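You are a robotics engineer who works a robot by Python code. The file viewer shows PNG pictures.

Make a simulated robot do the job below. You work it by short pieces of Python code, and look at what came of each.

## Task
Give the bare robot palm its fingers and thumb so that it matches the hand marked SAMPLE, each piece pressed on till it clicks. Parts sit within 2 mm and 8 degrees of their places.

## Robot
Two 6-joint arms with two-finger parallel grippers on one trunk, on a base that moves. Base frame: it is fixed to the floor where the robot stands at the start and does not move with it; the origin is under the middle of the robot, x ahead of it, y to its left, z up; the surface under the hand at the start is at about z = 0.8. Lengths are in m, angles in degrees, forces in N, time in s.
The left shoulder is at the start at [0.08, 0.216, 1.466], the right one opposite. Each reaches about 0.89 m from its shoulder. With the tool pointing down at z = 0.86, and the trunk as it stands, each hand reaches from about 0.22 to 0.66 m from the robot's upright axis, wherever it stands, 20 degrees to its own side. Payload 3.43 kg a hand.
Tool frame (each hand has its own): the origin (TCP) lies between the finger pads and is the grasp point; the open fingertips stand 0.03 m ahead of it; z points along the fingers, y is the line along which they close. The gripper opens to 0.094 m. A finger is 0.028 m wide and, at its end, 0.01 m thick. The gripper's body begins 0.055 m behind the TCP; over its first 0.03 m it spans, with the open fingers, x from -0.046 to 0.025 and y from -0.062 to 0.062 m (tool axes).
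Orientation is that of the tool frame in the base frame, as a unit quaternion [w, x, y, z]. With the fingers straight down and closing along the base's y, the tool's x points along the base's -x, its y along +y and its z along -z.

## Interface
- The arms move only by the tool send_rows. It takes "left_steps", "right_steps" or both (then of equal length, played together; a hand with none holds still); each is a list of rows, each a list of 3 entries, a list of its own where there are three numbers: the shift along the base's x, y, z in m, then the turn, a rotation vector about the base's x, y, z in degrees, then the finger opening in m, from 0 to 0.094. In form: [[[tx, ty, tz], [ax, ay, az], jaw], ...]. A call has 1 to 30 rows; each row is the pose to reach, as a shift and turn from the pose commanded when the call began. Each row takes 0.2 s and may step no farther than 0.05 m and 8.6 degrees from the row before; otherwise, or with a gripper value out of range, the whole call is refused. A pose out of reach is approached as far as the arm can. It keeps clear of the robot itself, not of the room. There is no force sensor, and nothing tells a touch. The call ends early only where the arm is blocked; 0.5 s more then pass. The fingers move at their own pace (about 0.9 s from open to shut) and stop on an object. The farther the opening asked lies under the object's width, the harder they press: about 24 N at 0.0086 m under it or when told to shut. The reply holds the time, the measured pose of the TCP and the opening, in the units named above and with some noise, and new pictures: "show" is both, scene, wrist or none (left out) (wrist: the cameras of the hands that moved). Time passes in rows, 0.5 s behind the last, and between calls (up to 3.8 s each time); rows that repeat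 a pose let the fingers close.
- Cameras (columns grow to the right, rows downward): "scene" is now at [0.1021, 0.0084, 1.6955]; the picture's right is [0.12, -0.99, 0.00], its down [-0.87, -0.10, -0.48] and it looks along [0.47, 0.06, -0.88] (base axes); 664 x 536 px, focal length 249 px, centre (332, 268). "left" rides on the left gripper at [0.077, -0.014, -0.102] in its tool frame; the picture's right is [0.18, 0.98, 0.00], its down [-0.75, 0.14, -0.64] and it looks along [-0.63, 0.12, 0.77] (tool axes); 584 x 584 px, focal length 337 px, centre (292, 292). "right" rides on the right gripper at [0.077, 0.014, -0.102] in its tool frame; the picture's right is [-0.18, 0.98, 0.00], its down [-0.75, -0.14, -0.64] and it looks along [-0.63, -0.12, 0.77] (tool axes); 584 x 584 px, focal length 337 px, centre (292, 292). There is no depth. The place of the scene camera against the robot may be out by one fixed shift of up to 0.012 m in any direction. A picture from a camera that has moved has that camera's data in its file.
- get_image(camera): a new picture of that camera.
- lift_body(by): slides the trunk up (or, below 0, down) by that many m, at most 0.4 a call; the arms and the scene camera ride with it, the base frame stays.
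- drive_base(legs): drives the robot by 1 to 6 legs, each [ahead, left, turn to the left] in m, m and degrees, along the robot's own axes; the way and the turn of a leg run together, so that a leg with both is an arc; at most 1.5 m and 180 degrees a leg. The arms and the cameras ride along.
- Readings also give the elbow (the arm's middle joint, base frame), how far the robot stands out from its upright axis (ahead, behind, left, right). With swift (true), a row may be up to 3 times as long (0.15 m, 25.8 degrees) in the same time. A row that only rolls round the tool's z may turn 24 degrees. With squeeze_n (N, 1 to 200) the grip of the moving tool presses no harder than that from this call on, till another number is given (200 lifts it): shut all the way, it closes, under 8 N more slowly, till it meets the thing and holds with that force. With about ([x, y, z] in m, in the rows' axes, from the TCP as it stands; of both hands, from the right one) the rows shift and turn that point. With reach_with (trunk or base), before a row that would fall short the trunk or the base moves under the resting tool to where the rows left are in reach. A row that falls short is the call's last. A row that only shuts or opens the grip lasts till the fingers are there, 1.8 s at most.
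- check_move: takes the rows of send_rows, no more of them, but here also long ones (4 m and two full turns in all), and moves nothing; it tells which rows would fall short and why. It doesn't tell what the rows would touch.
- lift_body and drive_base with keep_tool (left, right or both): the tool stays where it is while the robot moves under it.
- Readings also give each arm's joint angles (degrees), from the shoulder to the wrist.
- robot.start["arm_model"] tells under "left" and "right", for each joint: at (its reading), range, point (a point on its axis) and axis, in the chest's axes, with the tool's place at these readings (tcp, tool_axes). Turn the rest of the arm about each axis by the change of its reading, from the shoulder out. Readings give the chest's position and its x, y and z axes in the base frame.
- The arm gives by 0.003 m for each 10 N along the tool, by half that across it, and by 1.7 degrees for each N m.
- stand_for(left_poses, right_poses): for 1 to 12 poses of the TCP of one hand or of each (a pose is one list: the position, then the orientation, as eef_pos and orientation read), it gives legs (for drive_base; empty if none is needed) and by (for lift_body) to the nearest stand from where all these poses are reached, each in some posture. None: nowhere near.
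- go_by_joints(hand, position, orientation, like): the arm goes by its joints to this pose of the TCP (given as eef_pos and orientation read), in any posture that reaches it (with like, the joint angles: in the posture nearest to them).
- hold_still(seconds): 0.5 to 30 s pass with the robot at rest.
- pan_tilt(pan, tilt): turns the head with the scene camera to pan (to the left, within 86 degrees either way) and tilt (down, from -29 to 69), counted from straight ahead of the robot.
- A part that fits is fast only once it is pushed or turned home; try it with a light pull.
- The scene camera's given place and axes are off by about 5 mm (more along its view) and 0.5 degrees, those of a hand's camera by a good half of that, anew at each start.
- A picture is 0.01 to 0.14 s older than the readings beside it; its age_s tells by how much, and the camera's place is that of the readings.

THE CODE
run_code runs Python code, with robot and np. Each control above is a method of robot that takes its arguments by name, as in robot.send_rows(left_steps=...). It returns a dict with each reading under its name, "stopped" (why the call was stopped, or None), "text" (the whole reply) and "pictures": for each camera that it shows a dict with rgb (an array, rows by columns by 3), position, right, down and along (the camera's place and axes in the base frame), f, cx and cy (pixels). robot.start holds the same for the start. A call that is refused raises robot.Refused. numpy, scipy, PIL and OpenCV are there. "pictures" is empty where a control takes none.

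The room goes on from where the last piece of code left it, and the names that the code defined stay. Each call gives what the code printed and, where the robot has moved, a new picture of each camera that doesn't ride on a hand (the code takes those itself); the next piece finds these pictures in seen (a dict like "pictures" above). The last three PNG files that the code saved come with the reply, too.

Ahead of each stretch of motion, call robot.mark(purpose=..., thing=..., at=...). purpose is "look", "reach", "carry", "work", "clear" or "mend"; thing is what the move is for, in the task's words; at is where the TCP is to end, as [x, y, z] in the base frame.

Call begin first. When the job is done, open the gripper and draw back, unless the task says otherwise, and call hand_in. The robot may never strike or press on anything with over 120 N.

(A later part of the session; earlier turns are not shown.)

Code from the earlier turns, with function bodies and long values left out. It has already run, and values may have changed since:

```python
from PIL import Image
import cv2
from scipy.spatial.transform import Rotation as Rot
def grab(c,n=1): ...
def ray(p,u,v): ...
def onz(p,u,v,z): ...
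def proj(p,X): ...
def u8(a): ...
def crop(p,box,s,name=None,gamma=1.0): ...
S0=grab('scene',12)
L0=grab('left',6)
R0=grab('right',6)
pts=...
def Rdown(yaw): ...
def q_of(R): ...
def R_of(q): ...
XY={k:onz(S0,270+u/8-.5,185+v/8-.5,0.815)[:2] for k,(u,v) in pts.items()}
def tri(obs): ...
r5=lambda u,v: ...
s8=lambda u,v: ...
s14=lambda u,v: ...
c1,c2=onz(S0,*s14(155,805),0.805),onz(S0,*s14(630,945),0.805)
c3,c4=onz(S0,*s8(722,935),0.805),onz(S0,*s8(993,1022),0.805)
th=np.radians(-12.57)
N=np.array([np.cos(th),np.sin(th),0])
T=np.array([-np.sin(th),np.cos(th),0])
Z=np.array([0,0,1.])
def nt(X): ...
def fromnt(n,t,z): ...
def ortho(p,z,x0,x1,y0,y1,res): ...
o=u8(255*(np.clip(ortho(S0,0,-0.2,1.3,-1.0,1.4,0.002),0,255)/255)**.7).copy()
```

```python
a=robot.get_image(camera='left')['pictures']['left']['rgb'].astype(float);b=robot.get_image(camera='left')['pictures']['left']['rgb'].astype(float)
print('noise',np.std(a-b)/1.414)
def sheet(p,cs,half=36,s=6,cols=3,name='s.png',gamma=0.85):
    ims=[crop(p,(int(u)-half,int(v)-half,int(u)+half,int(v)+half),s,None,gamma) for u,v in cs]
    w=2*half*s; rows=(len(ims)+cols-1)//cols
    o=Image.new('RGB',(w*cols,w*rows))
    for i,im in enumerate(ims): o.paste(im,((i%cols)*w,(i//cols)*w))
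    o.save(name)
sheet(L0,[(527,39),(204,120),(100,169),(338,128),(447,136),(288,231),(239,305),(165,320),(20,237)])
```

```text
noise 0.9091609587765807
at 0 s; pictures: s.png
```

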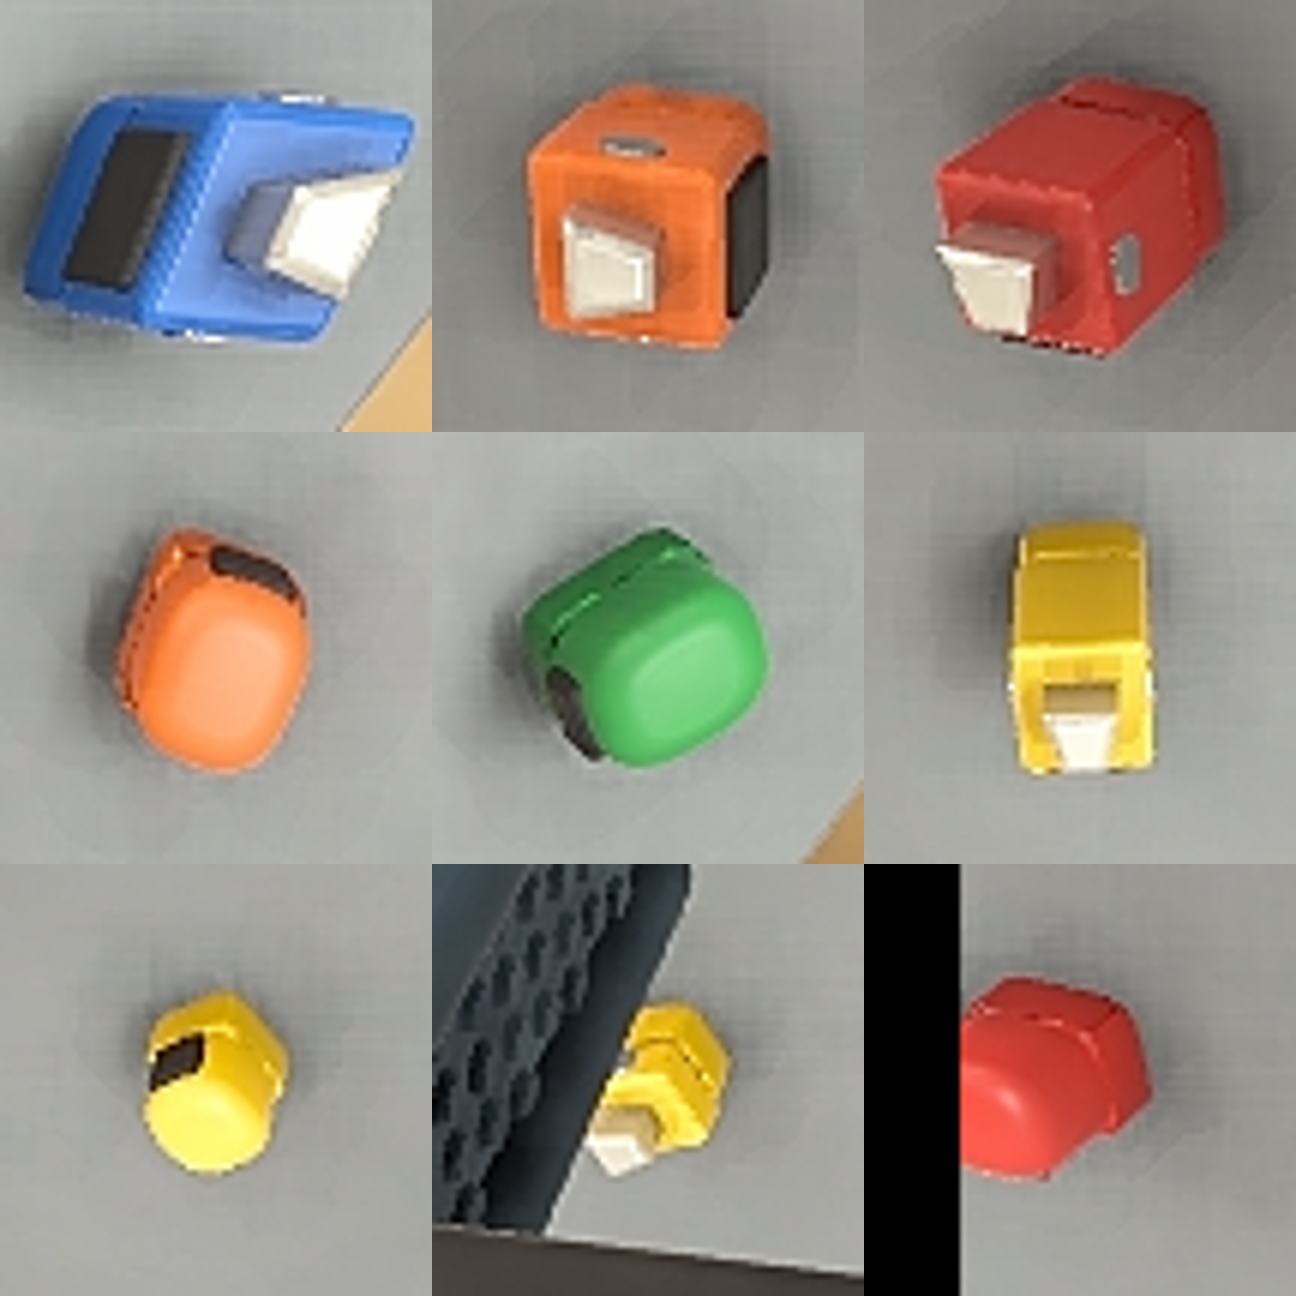

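```python
def rz(a): return Rot.from_euler('z',a,degrees=True)
def emu(stand,X,yaw,dz=0,hand='left'):
    # target as seen from stand (x,y,heading) with trunk dz, expressed at the present stand
    Xl=rz(-stand[2]).apply(np.array(X)-[stand[0],stand[1],dz])
    p0=np.array(robot.start[hand+'_eef_pos'])
    y=yaw-stand[2]; y=(y+180)%360-180
    r=robot.check_move(**{hand+'_steps':[[[float(v) for v in Xl-p0],[0,0,float(y)],0.05]]})
    return r
st=(0.15,0.15,-40)
r=emu(st,[0.466,0.346,0.838],0);print(r)
for k,xy in XY.items():
    sh=np.array([st[0],st[1],0])+rz(st[2]).apply([0.08,0.216,0])
    rr=np.linalg.norm(xy-sh[:2])
    out=[]
    for dz in (0.04,0,-0.08,-0.18):
        out.append(emu(st,[*xy,0.836],-40,dz)['text'][:40].replace('\n',' '))
    print(k,round(rr,3),out)
```

```text
{'stopped': None, 'text': "left hand would fall short: row 1 (row 1: the arm would meet the robot's body; short by 0.181 m and 15.0 degrees; no clear posture reaches the last pose from here; it does with the base 0.071 m ahead and 0.071 to the left; it does with the tool turned by [10.0, -11.0, 0.0] degrees about the base axes; with reach_with the robot looks for a place from which the rows are in reach)", 'left hand would fall short': "row 1 (row 1: the arm would meet the robot's body; short by 0.181 m and 15.0 degrees; no clear posture reaches the last pose from here; it does with the base 0.071 m ahead and 0.071 to the left; it does with the tool turned by [10.0, -11.0, 0.0] degrees about the base axes; with reach_with the robot looks for a place from which the rows are in reach)", 'pictures': {}}
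O_tip 0.201 ['left hand would fall short: row 1 (row 1', 'left hand would fall short: row 1 (row 1', 'left hand would fall short: row 1 (row 1', 'left hand would fall short: row 1 (row 1']
O_a 0.249 ['every row is in reach', 'every row is in reach', 'every row is in reach', 'left hand would fall short: row 1 (row 1']
O_b 0.204 ['every row is in reach', 'every row is in reach', 'every row is in reach', 'left hand would fall short: row 1 (row 1']
O_c 0.569 ['left hand would fall short: row 1 (row 1', 'left hand would fall short: row 1 (row 1', 'every row is in reach', 'every row is in reach']
Y_a 0.619 ['left hand would fall short: row 1 (row 1', 'left hand would fall short: row 1 (row 1', 'left hand would fall short: row 1 (row 1', 'every row is in reach']
Y_b 0.477 ['every row is in reach', 'every row is in reach', 'every row is in reach', 'every row is in reach']
Y_tip 0.416 ['every row is in reach', 'every row is in reach', 'every row is in reach', 'every row is in reach']
Y_c 0.301 ['every row is in reach', 'every row is in reach', 'every row is in reach', 'left hand would fall short: row 1 (row 1']
R_a 0.495 ['every row is in reach', 'every row is in reach', 'every row is in reach', 'every row is in reach']
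R_tip 0.474 ['every row is in reach', 'every row is in reach', 'every row is in reach', 'every row is in reach']
R_b 0.342 ['every row is in reach', 'every row is in reach', 'every row is in reach', 'left hand would fall short: row 1 (row 1']
R_c 0.283 ['every row is in reach', 'every row is in reach', 'every row is in reach', 'left hand would fall short: row 1 (row 1']
G_a 0.539 ['left hand would fall short: row 1 (row 1', 'every row is in reach', 'every row is in reach', 'every row is in reach']
G_b 0.605 ['left hand would fall short: row 1 (row 1', 'left hand would fall short: row 1 (row 1', 'left hand would fall short: row 1 (row 1', 'every row is in reach']
G_c 0.544 ['left hand would fall short: row 1 (row 1', 'left hand would fall short: row 1 (row 1', 'every row is in reach', 'every row is in reach']
B_tip 0.554 ['left hand would fall short: row 1 (row 1', 'left hand would fall short: row 1 (row 1', 'every row is in reach', 'every row is in reach']
B_a 0.463 ['every row is in reach', 'every row is in reach', 'every row is in reach', 'every row is in reach']
B_b 0.408 ['every row is in reach', 'every row is in reach', 'left hand would fall short: row 1 (row 1', 'left hand would fall short: row 1 (row 1']
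G_tip 0.192 ['left hand would fall short: row 1 (row 1', 'left hand would fall short: row 1 (row 1', 'left hand would fall short: row 1 (row 1', 'left hand would fall short: row 1 (row 1']
B_c 0.142 ['left hand would fall short: row 1 (row 1', 'left hand would fall short: row 1 (row 1', 'left hand would fall short: row 1 (row 1', 'left hand would fall short: row 1 (row 1']
at 0 s; pictures: scene
```

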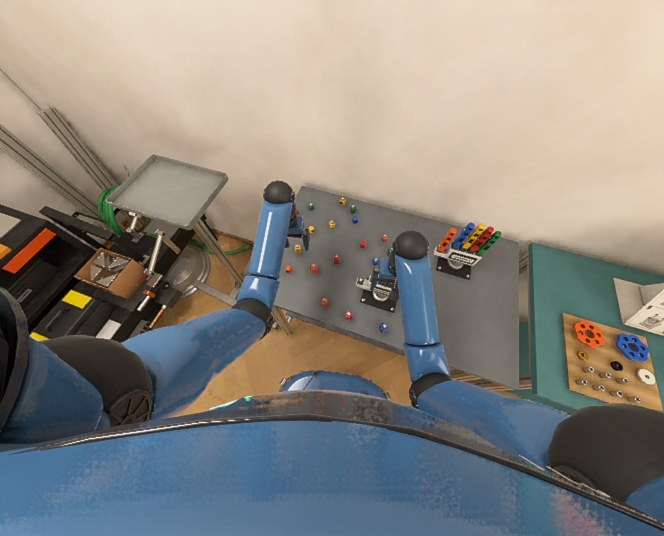

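```python
def frame_of(p): return np.stack([p['right'],p['down'],p['along']],1)
CAMT={}
for h,p in (('left',L0),('right',R0)):
    Rt=R_of(robot.start[h+'_orientation']).as_matrix()
    print(h,Rt.T@(p['position']-robot.start[h+'_eef_pos']),'\n',(Rt.T@frame_of(p)).round(4))
    CAMT[h]=(np.array([0.077,-0.014 if h=='left' else 0.014,-0.102]),Rt.T@frame_of(p))
def virt(h,pos,R):
    t,M=CAMT[h];F=R.as_matrix()@M
    return dict(position=np.asarray(pos)+R.apply(t),right=F[:,0],down=F[:,1],along=F[:,2],f=336.7,cx=292,cy=292)
def to_world(stand,pos,R): return rz(stand[2]).apply(pos)+[stand[0],stand[1],0],rz(stand[2])*R
Robs=rz(58)*Rot.from_euler('y',-52,degrees=True)*Rdown(0)
pobs=np.array([0.39,-0.235,1.07])
for dz in (0,0.04):
    pw,Rw=to_world(st,pobs+[0,0,dz],Robs); c=virt('right',pw,Rw)
    print('tcp',nt(pw).round(3),'cam',nt(c['position']).round(3))
    for nm,n0,t0 in (('palm',0.497,-0.025),('sample',0.737,-0.276)):
        print(nm,[proj(c,fromnt(n0,t0+dt,z)).round(0) for dt,z in ((0.1,0.88),(-0.05,0.91),(0.1,1.01),(-0.05,1.05))])
c=virt('right',pobs,Robs);print('before drive',[proj(c,fromnt(0.497,-0.025+dt,z)).round(0) for dt,z in ((0.1,0.88),(-0.05,0.91),(0,0.94))])
p0=np.array(robot.start['right_eef_pos'])
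rv=(Robs*Rdown(0).inv()).as_rotvec(degrees=True);print(rv,np.linalg.norm(rv))
rows=[[list(map(float,(pobs-p0)*s)),list(map(float,rv*s)),0.094] for s in np.linspace(0,1,12)[1:]]
print(robot.check_move(right_steps=rows)['text'])
```

```text
left [ 0.079  -0.0144 -0.1015] 
 [[ 1.852e-01 -7.534e-01 -6.310e-01]
 [ 9.827e-01  1.416e-01  1.193e-01]
 [-6.000e-04 -6.422e-01  7.666e-01]]
right [ 0.0781      0.01620537 -0.10266779] 
 [[-0.1851 -0.7538 -0.6305]
 [ 0.9827 -0.1401 -0.1212]
 [ 0.0031 -0.6421  0.7667]]
tcp [ 0.352 -0.209  1.07 ] cam [ 0.235 -0.262  1.072]
palm [array([449.,  84.]), array([337., 100.]), array([464., 202.]), array([358., 250.])]
sample [array([189., 165.]), array([ 72., 188.]), array([202., 254.]), array([ 89., 296.])]
tcp [ 0.352 -0.209  1.11 ] cam [ 0.235 -0.262  1.112]
palm [array([444.,  48.]), array([330.,  56.]), array([460., 166.]), array([352., 207.])]
sample [array([184., 138.]), array([ 67., 156.]), array([198., 227.]), array([ 84., 265.])]
before drive [array([303.,  95.]), array([214.,  39.]), array([262., 116.])]
[ 26.25376405 -47.36304411  53.8281933 ] 76.3543873528883
every row is in reach
at 0 s; pictures: scene
```

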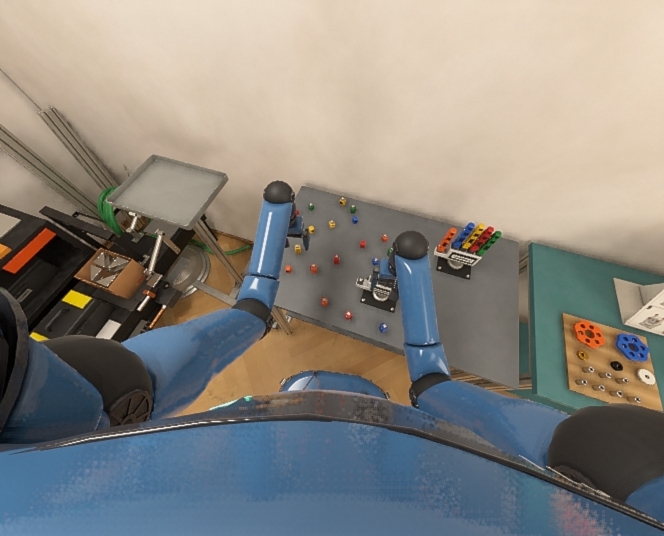

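```python
Robs=rz(47)*Rot.from_euler('y',-56,degrees=True)*Rdown(0)
pobs=np.array([0.39,-0.245,1.07])
for dz in (0,0.04):
    pw,Rw=to_world(st,pobs+[0,0,dz],Robs); c=virt('right',pw,Rw)
    for nm,n0,t0 in (('palm',0.497,-0.025),('sample',0.737,-0.276)):
        print(nm,[proj(c,fromnt(n0,t0+dt,z)).round(0) for dt,z in ((0.1,0.88),(-0.05,0.91),(0.1,1.01),(-0.05,1.05))])
CMD={h:[np.array(robot.start[h+'_eef_pos']),Rdown(0),0.094] for h in ('left','right')}
LOG=[]
def fl(a): return [float(x) for x in a]
def send(hand,poses,**kw):
    p0,R0_,_=CMD[hand]
    rows=[[fl(np.asarray(p)-p0),fl((R*R0_.inv()).as_rotvec(degrees=True)),float(j)] for p,R,j in poses]
    r=robot.send_rows(**{hand+'_steps':rows},**kw)
    CMD[hand]=[np.array(poses[-1][0],float),poses[-1][1],poses[-1][2]]
    LOG.append((hand,CMD[hand],{k:v for k,v in r.items() if k!='pictures'}))
    return r
def ease(n):
    s=np.linspace(0,1,n+1)[1:]; return 0.5*(s*s*(3-2*s))+0.5*s
p0=CMD['right'][0]; rv=(Robs*Rdown(0).inv()).as_rotvec()
poses=[(p0+(pobs-p0)*s+np.array([0,0,0.03])*np.sin(np.pi*s),Rot.from_rotvec(rv*s)*Rdown(0),0.094) for s in ease(11)]
robot.mark(purpose='look',thing='the sample hand and the bare palm',at=fl(pobs))
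r=send('right',poses); print(r['text'])
R1=grab('right',4); S1=grab('scene',6)
crop(R1,(0,0,584,400),2,'r.png',0.85)
```

```text
palm [array([523.,  28.]), array([385.,  65.]), array([534., 168.]), array([404., 228.])]
sample [array([240., 142.]), array([136., 172.]), array([254., 230.]), array([156., 272.])]
palm [array([519., -17.]), array([379.,  16.]), array([531., 126.]), array([399., 183.])]
sample [array([235., 114.]), array([131., 143.]), array([250., 203.]), array([150., 244.])]
time: 2.6
left_eef_pos: [0.5598, 0.1998, 0.9994]
left_orientation: [0.0, 0.0, 1.0, 0.0]
left_opening: 0.0939
left_joint angles: [-1.9, 21.2, 0.0, 86.9, 0.0, -108.1, 1.9]
left_elbow: [0.2437, 0.2095, 1.1401]
right_eef_pos: [0.3931, -0.2379, 1.0719]
right_orientation: [0.406, -0.334, 0.831, 0.179]
right_opening: 0.094
right_joint angles: [34.8, -16.0, 0.0, 128.9, 52.2, -96.4, -64.2]
right_elbow: [0.0276, -0.1791, 1.1058]
right hand out of reach, approached as far as the arm can: row 11 (row 11: the arm would meet the robot's body; short by 0.008 m and 4.0 degrees)
right joints allow a turn about the tool's z of: [230.0, -100.0]
trunk travel left (down, up): [-0.797, 0.043]
robot x, y, heading: [0.0028, 0.0029, -0.0]
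stands out: [0.605, 0.332, 0.304, 0.419]
chest position: [0.0009, 0.0007, 1.4663]
chest axes: [[1.0, 0.0, -0.0002], [0.0, 1.0, 0.0], [0.0002, 0.0, 1.0]]
head pan, tilt: [6.7, 61.6]
at 3 s; pictures: scene, r.png
```

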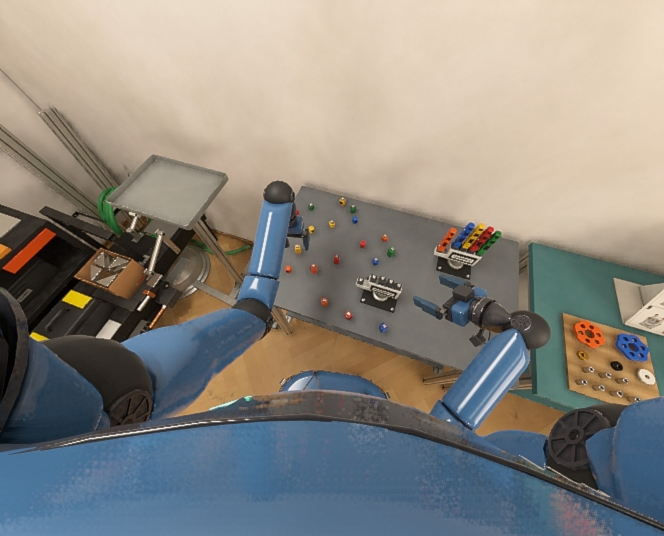

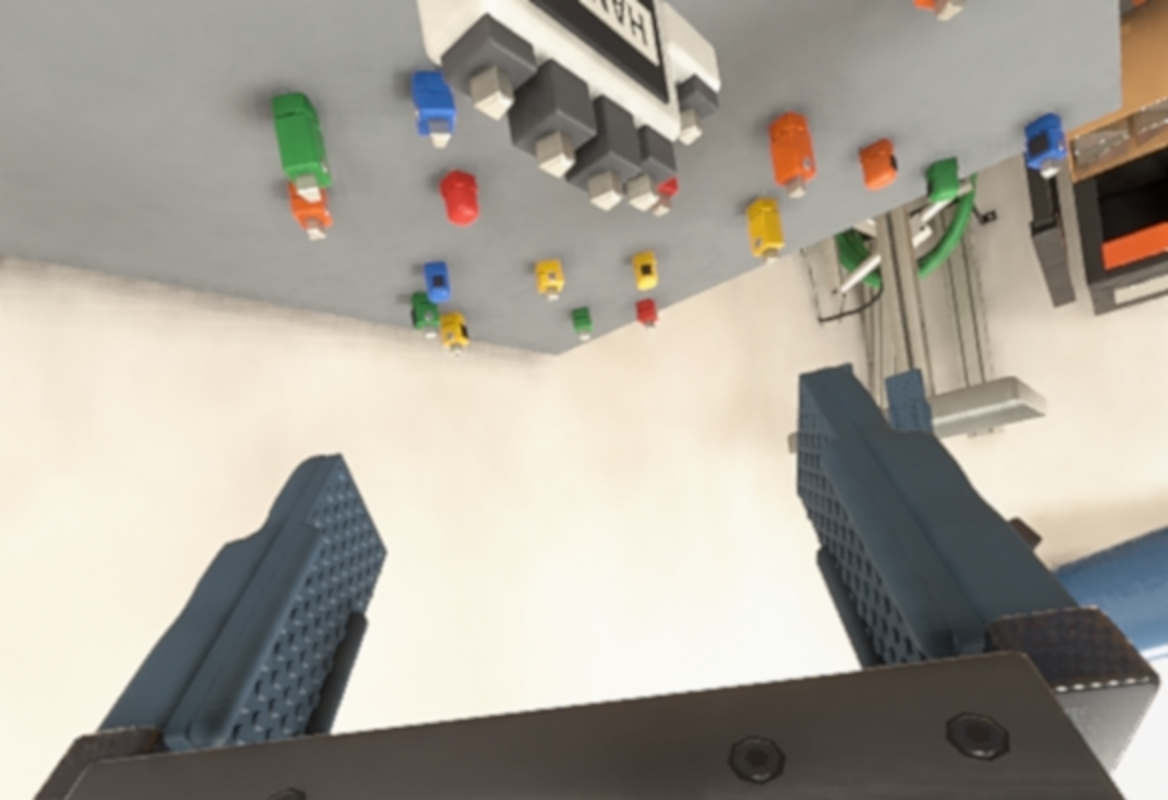

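```python
CMD['right']=[np.array(r['right_eef_pos']),R_of(r['right_orientation']),0.094]
Rt=R_of(r['right_orientation']).as_matrix();print(Rt.T@(R1['position']-r['right_eef_pos']))
L1=grab('left',2);print(L1['position'],L0['position'])
crop(R1,(190,0,380,125),6,'r.png',0.85)
sheet(R1,[(150,85),(217,54),(230,99),(216,152),(275,138),(322,145),(291,160),(390,95),(439,82),(471,91),(522,72)],half=32,s=5,cols=4,name='s.png')
crop(S1,(345,262,415,317),16,'s2.png',0.8)
```

```text
[ 0.07586477  0.01577133 -0.10086393]
[0.4809 0.1854 1.1008] [0.4806 0.1854 1.1012]
at 3 s; pictures: r.png, s.png, s2.png
```

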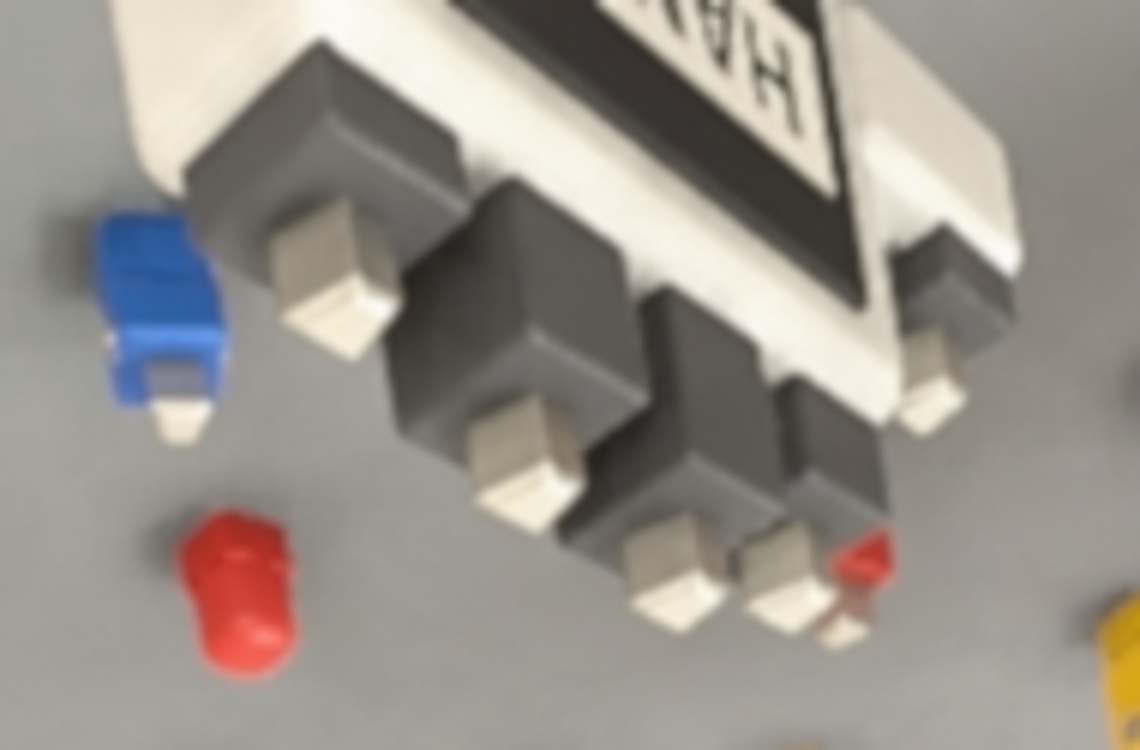

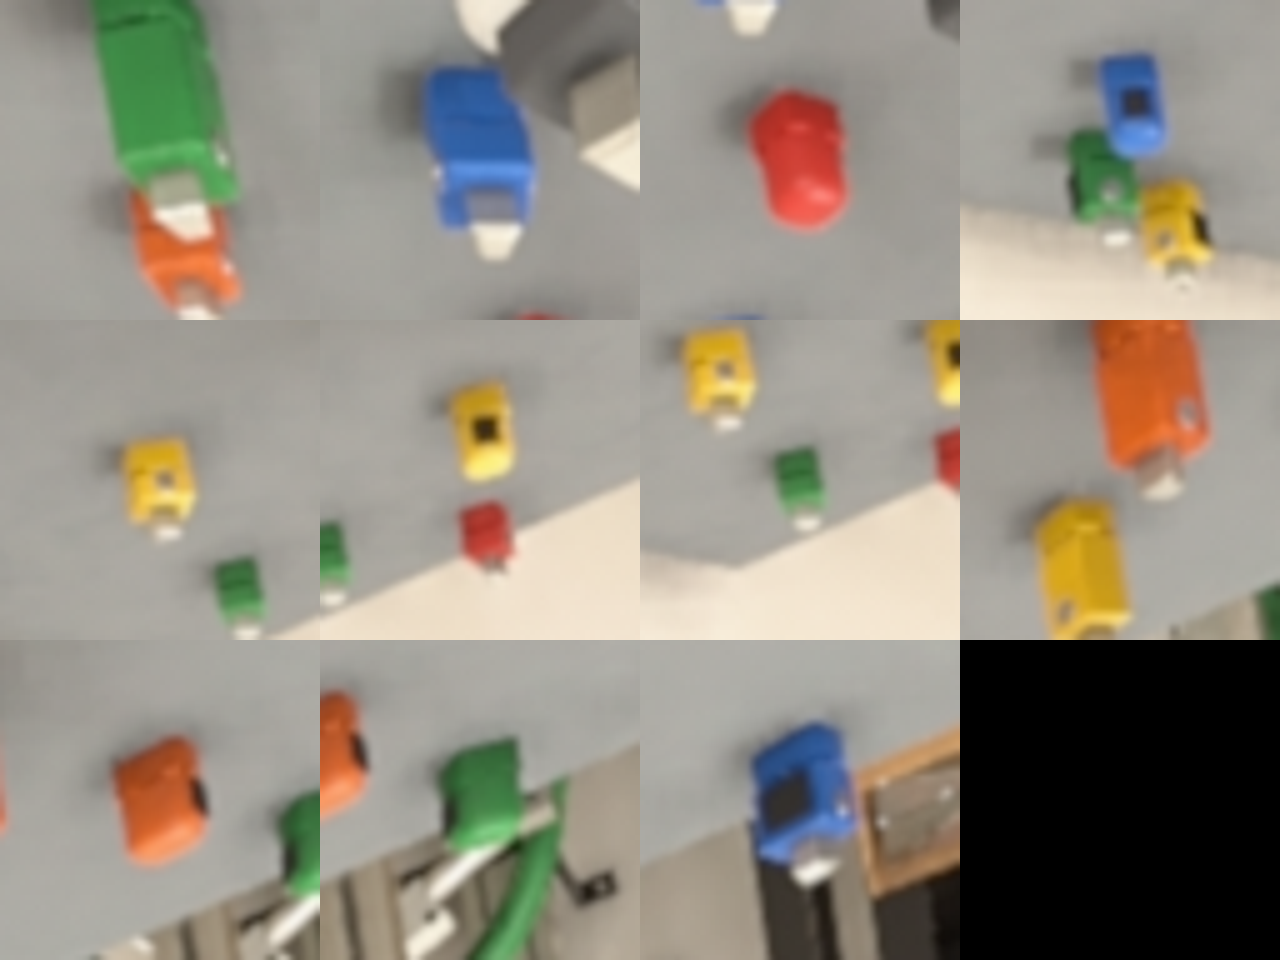

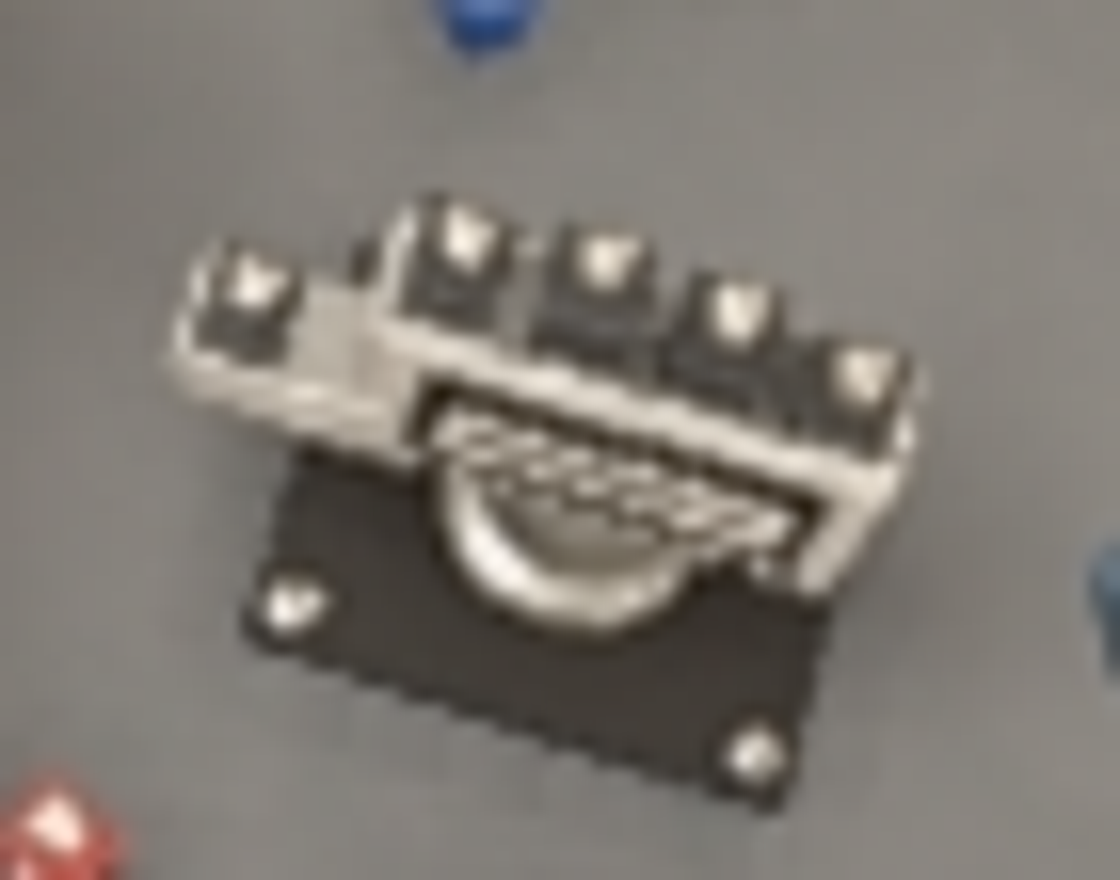

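```python
r6=lambda u,v:(190+u/6,0+v/6); r5=lambda u,v:(200+u/5,100+v/5); s16=lambda u,v:(345+u/16,262+v/16)
for nm,a,b,c in [('little',(162,768),(345,318),(868,372)),('ring',(388,820),(532,494),(738,310)),('mid',(626,848),(678,600),(607,258)),('index',(853,812),(792,603),(466,236))]:
    X,e=tri([(R0,*r5(*a)),(R1,*r6(*b))]);print(nm,nt(X).round(4),e, (proj(S1,X)-s16(*c)).round(2))
X,e=tri([(S1,*s16(255,285)),(R1,*r6(928,408))]);print('thumb',nt(X).round(4),e)
X,e=tri([(R0,*r5(708,1035)),(R1,*r6(182,420))]);print('B_a peg',X.round(4),e)
X,e=tri([(L0,168+176/6,84+272/6),(R1,358+203/5,63+165/5)]);print('O_a peg',X.round(4),e)
X,e=tri([(L0,491+330/6,3+232/6),(R1,490+175/5,40+232/5)]);print('B_c peg',X.round(4),e)
X,e=tri([(L0,64+(997-864)/6,133+292/6),(R1,*r6(843,632))]);print('R_b peg',X.round(4),e)
X,e=tri([(L0,129+(620-432)/6,284+(1150-864)/6),(R1,243+167/5,106+(532-320)/5)]);print('Y_b peg',X.round(4),e)
```

```text
little [ 0.5021 -0.0691  0.9197] [array([-0.1,  0.5]), array([ 0.3, -0.5])] [-0.65  0.82]
ring [ 0.5026 -0.0396  0.929 ] [array([-0.1,  0.4]), array([ 0.2, -0.3])] [-0.42  0.83]
mid [ 0.5034 -0.0099  0.9326] [array([-0.1,  0.5]), array([ 0.3, -0.4])] [-0.52  0.82]
index [0.5032 0.0199 0.9241] [array([-0.2,  0.8]), array([ 0.5, -0.6])] [-0.58  0.77]
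thumb [0.4981 0.0601 0.8856] [array([-0.2,  0.3]), array([-1. ,  1.1])]
B_a peg [ 0.6193 -0.1094  0.8292] [array([-0.1,  0.2]), array([ 0.1, -0.2])]
O_a peg [0.5558 0.1321 0.8457] [array([ 0.3, -0.7]), array([-0.3,  0.2])]
B_c peg [0.4662 0.3459 0.8366] [array([-0.6,  0.5]), array([ 0.2, -0.1])]
R_b peg [0.609  0.0487 0.8468] [array([ 0.6, -1.2]), array([-0.5,  0.6])]
Y_b peg [0.791  0.0883 0.8279] [array([ 0.8, -1.6]), array([-0.4,  1. ])]
at 3 s; pictures: none, as the robot has not moved
```

```python
def arc(dx,dy,deg):
    t=np.radians(deg); V=np.array([[np.sin(t),-(1-np.cos(t))],[1-np.cos(t),np.sin(t)]])/t
    return fl(np.linalg.solve(V,[dx,dy]))+[float(deg)]
leg=arc(0.147,0.147,-40);print(leg)
robot.mark(purpose='reach',thing='the blue knuckle piece',at=[0.708,-0.057,1.0])
r=robot.drive_base(legs=[leg]);print(r['text'])
L2=grab('left',4);R2=grab('right',6);S2=grab('scene',4)
crop(L2,(0,0,584,420),2,'l.png',0.85);crop(R2,(60,0,584,320),3,'r.png',0.85)
for h,p in (('left',L2),('right',R2)):
    Rt=R_of(r[h+'_orientation']).as_matrix();print(h,Rt.T@(p['position']-r[h+'_eef_pos']))
```

```text
[0.08966774964678728, 0.19229310966405386, -40.0]
time: 5.0
left_eef_pos: [0.7036, -0.0584, 0.9999]
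left_orientation: [0.0, 0.34, 0.94, 0.001]
left_opening: 0.0939
left_joint angles: [-1.9, 21.2, 0.0, 86.9, 0.0, -108.1, 1.9]
left_elbow: [0.4734, 0.1526, 1.1424]
right_eef_pos: [0.2964, -0.2877, 1.0719]
right_orientation: [0.443, -0.028, 0.895, 0.029]
right_opening: 0.094
right_joint angles: [34.8, -16.0, 0.0, 128.9, 52.1, -96.4, -64.1]
right_elbow: [0.0542, -0.0066, 1.1063]
trunk travel left (down, up): [-0.797, 0.043]
robot x, y, heading: [0.1502, 0.1478, -39.8]
stands out: [0.604, 0.404, 0.378, 0.42]
chest position: [0.1474, 0.1483, 1.4653]
chest axes: [[0.7669, -0.6418, 0.0005], [0.6418, 0.7669, 0.0009], [-0.001, -0.0004, 1.0]]
head pan, tilt: [6.7, 61.6]
left [ 0.07646476 -0.01369154 -0.10197393]
right [ 0.0760087   0.01711633 -0.10158523]
at 5 s; pictures: scene, l.png, r.png
```

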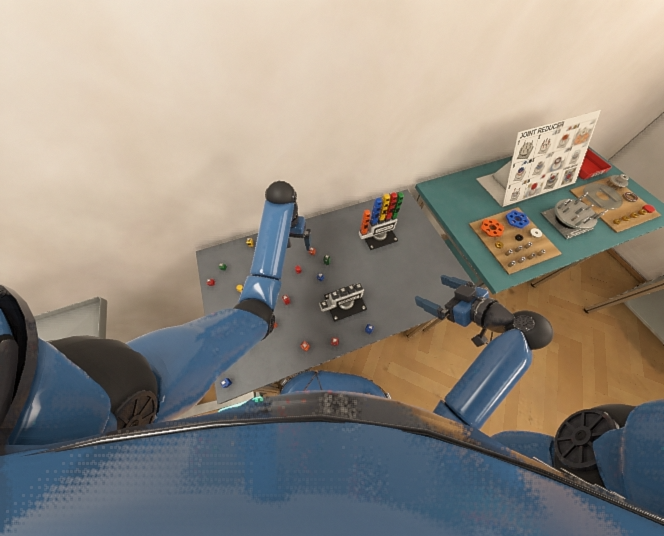

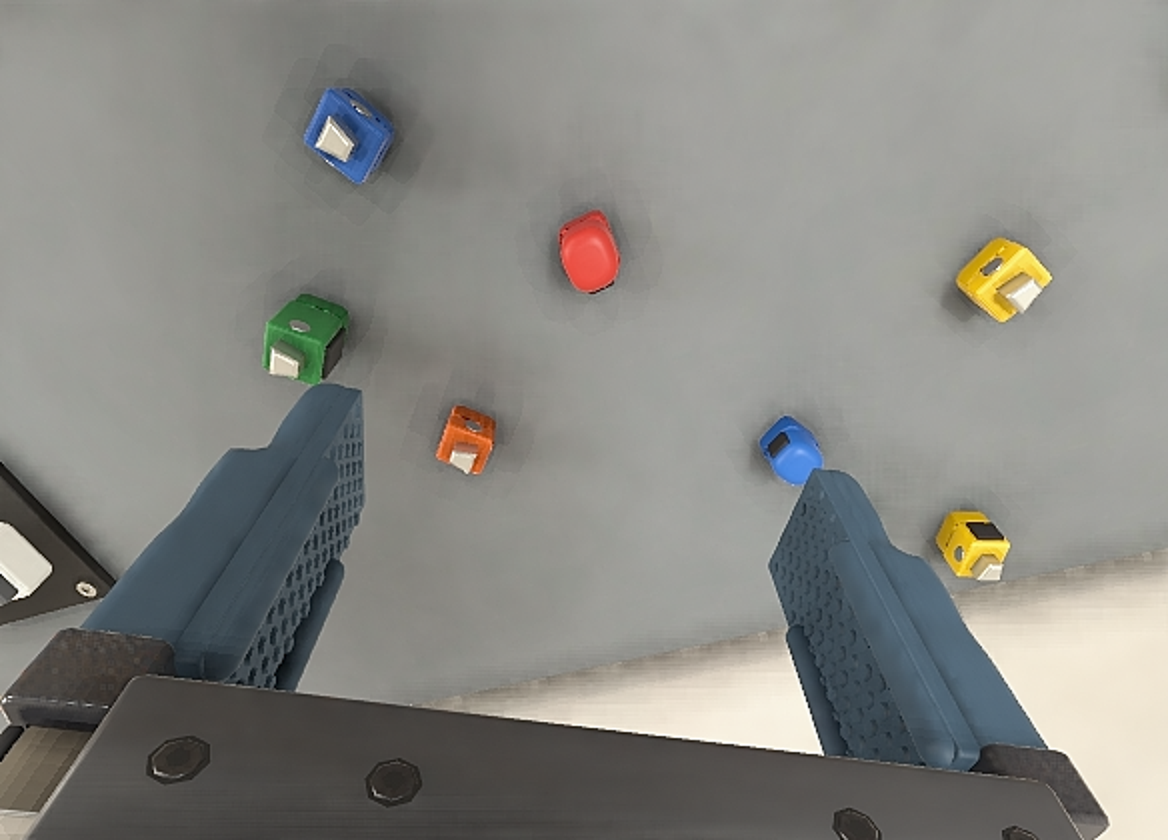

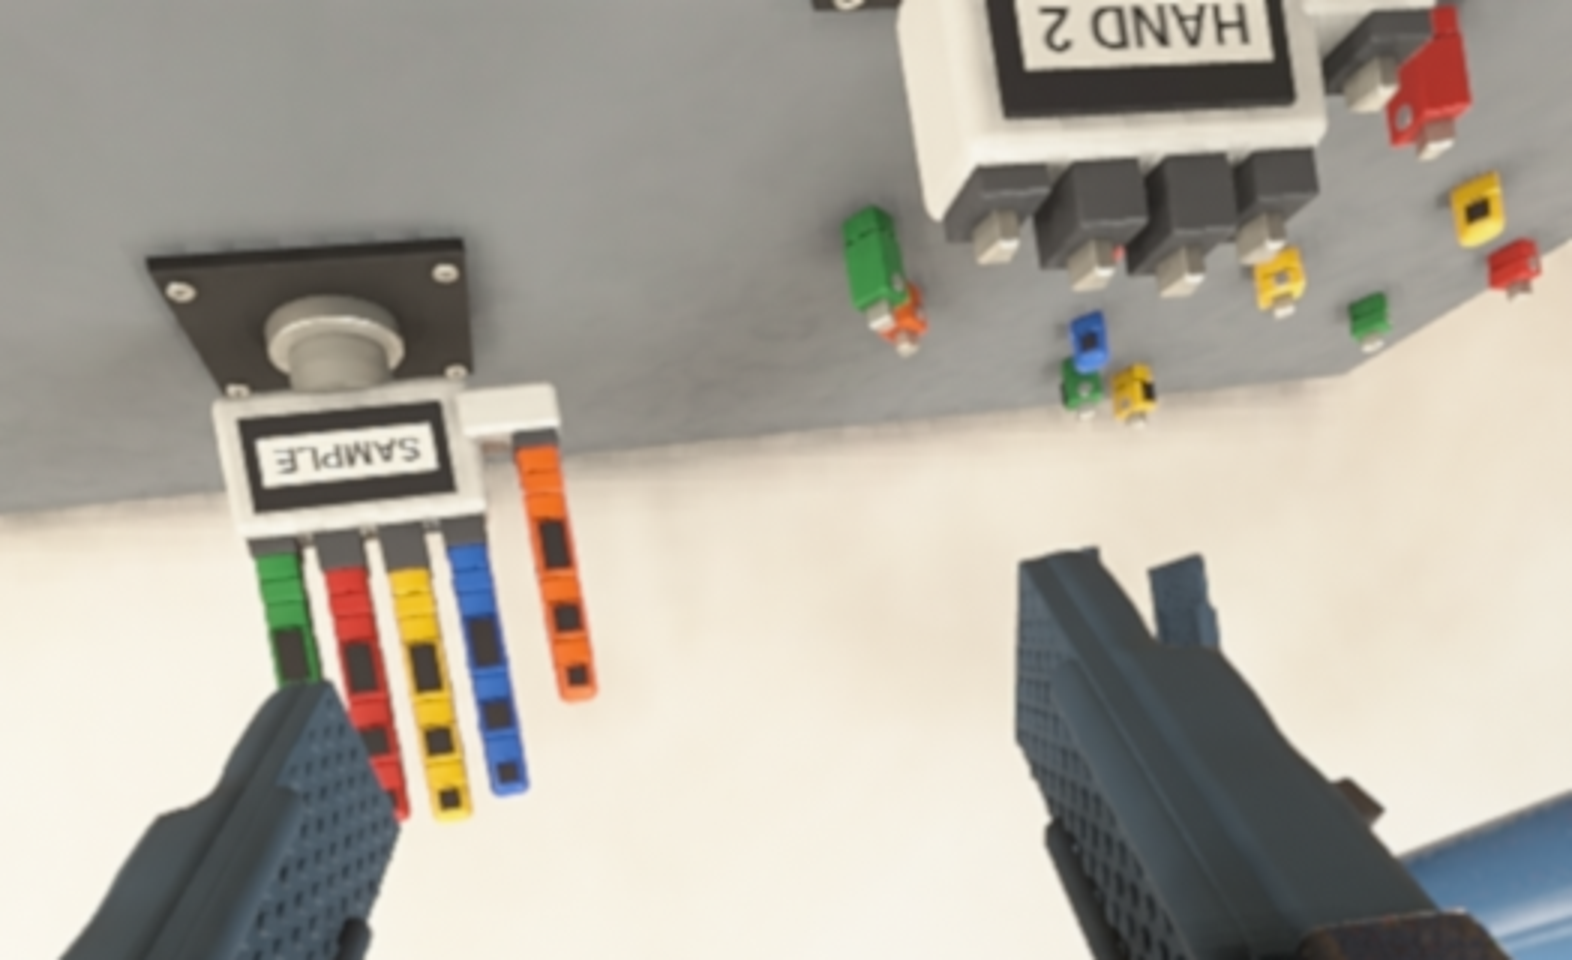

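```python
def rel(a,b): return frame_of(a).T@(b['position']-a['position']), Rot.from_matrix(frame_of(a).T@frame_of(b)).as_rotvec(degrees=True)
print(rel(L1,R1));print(rel(L2,R2)); print(rel(S1,L1));print(rel(S2,L2));print(rel(S0,L0))
for p in (L0,L1,L2): print(p['position'],frame_of(p).round(4).tolist())
sheet(L2,[(174,68),(152,169),(233,220),(295,126),(501,139),(395,225),(487,272)],half=30,s=7,cols=3,name='l.png')
crop(R2,(130,120,270,280),8,'r.png',0.85)
```

```text
(array([-0.45699325, -0.23094804, -0.15757626]), array([-48.71669487,  29.62657594,  -2.21495633]))
(array([-0.45554058, -0.23324403, -0.1581249 ]), array([-48.6707863 ,  29.63825771,  -2.3075446 ]))
(array([-0.13189545, -0.06651379,  0.71184605]), array([ -3.511915  , -17.79664738, 175.76839191]))
(array([-0.13101808, -0.06801375,  0.71207378]), array([ -3.39729215, -17.67630937, 175.77949713]))
(array([-0.1318904 , -0.06643149,  0.71134697]), array([ -3.51082612, -17.82151838, 175.76525664]))
[0.4806 0.1854 1.1012] [[-0.1852, 0.7534, 0.631], [0.9827, 0.1416, 0.1193], [0.0006, 0.6422, -0.7666]]
[0.4809 0.1854 1.1008] [[-0.1852, 0.7536, 0.6308], [0.9827, 0.1416, 0.1193], [0.0007, 0.642, -0.7668]]
[ 0.636  -0.0202  1.1019] [[0.4893, 0.6688, 0.5597], [0.8721, -0.3754, -0.3138], [0.0003, 0.6417, -0.767]]
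at 5 s; pictures: l.png, r.png
```

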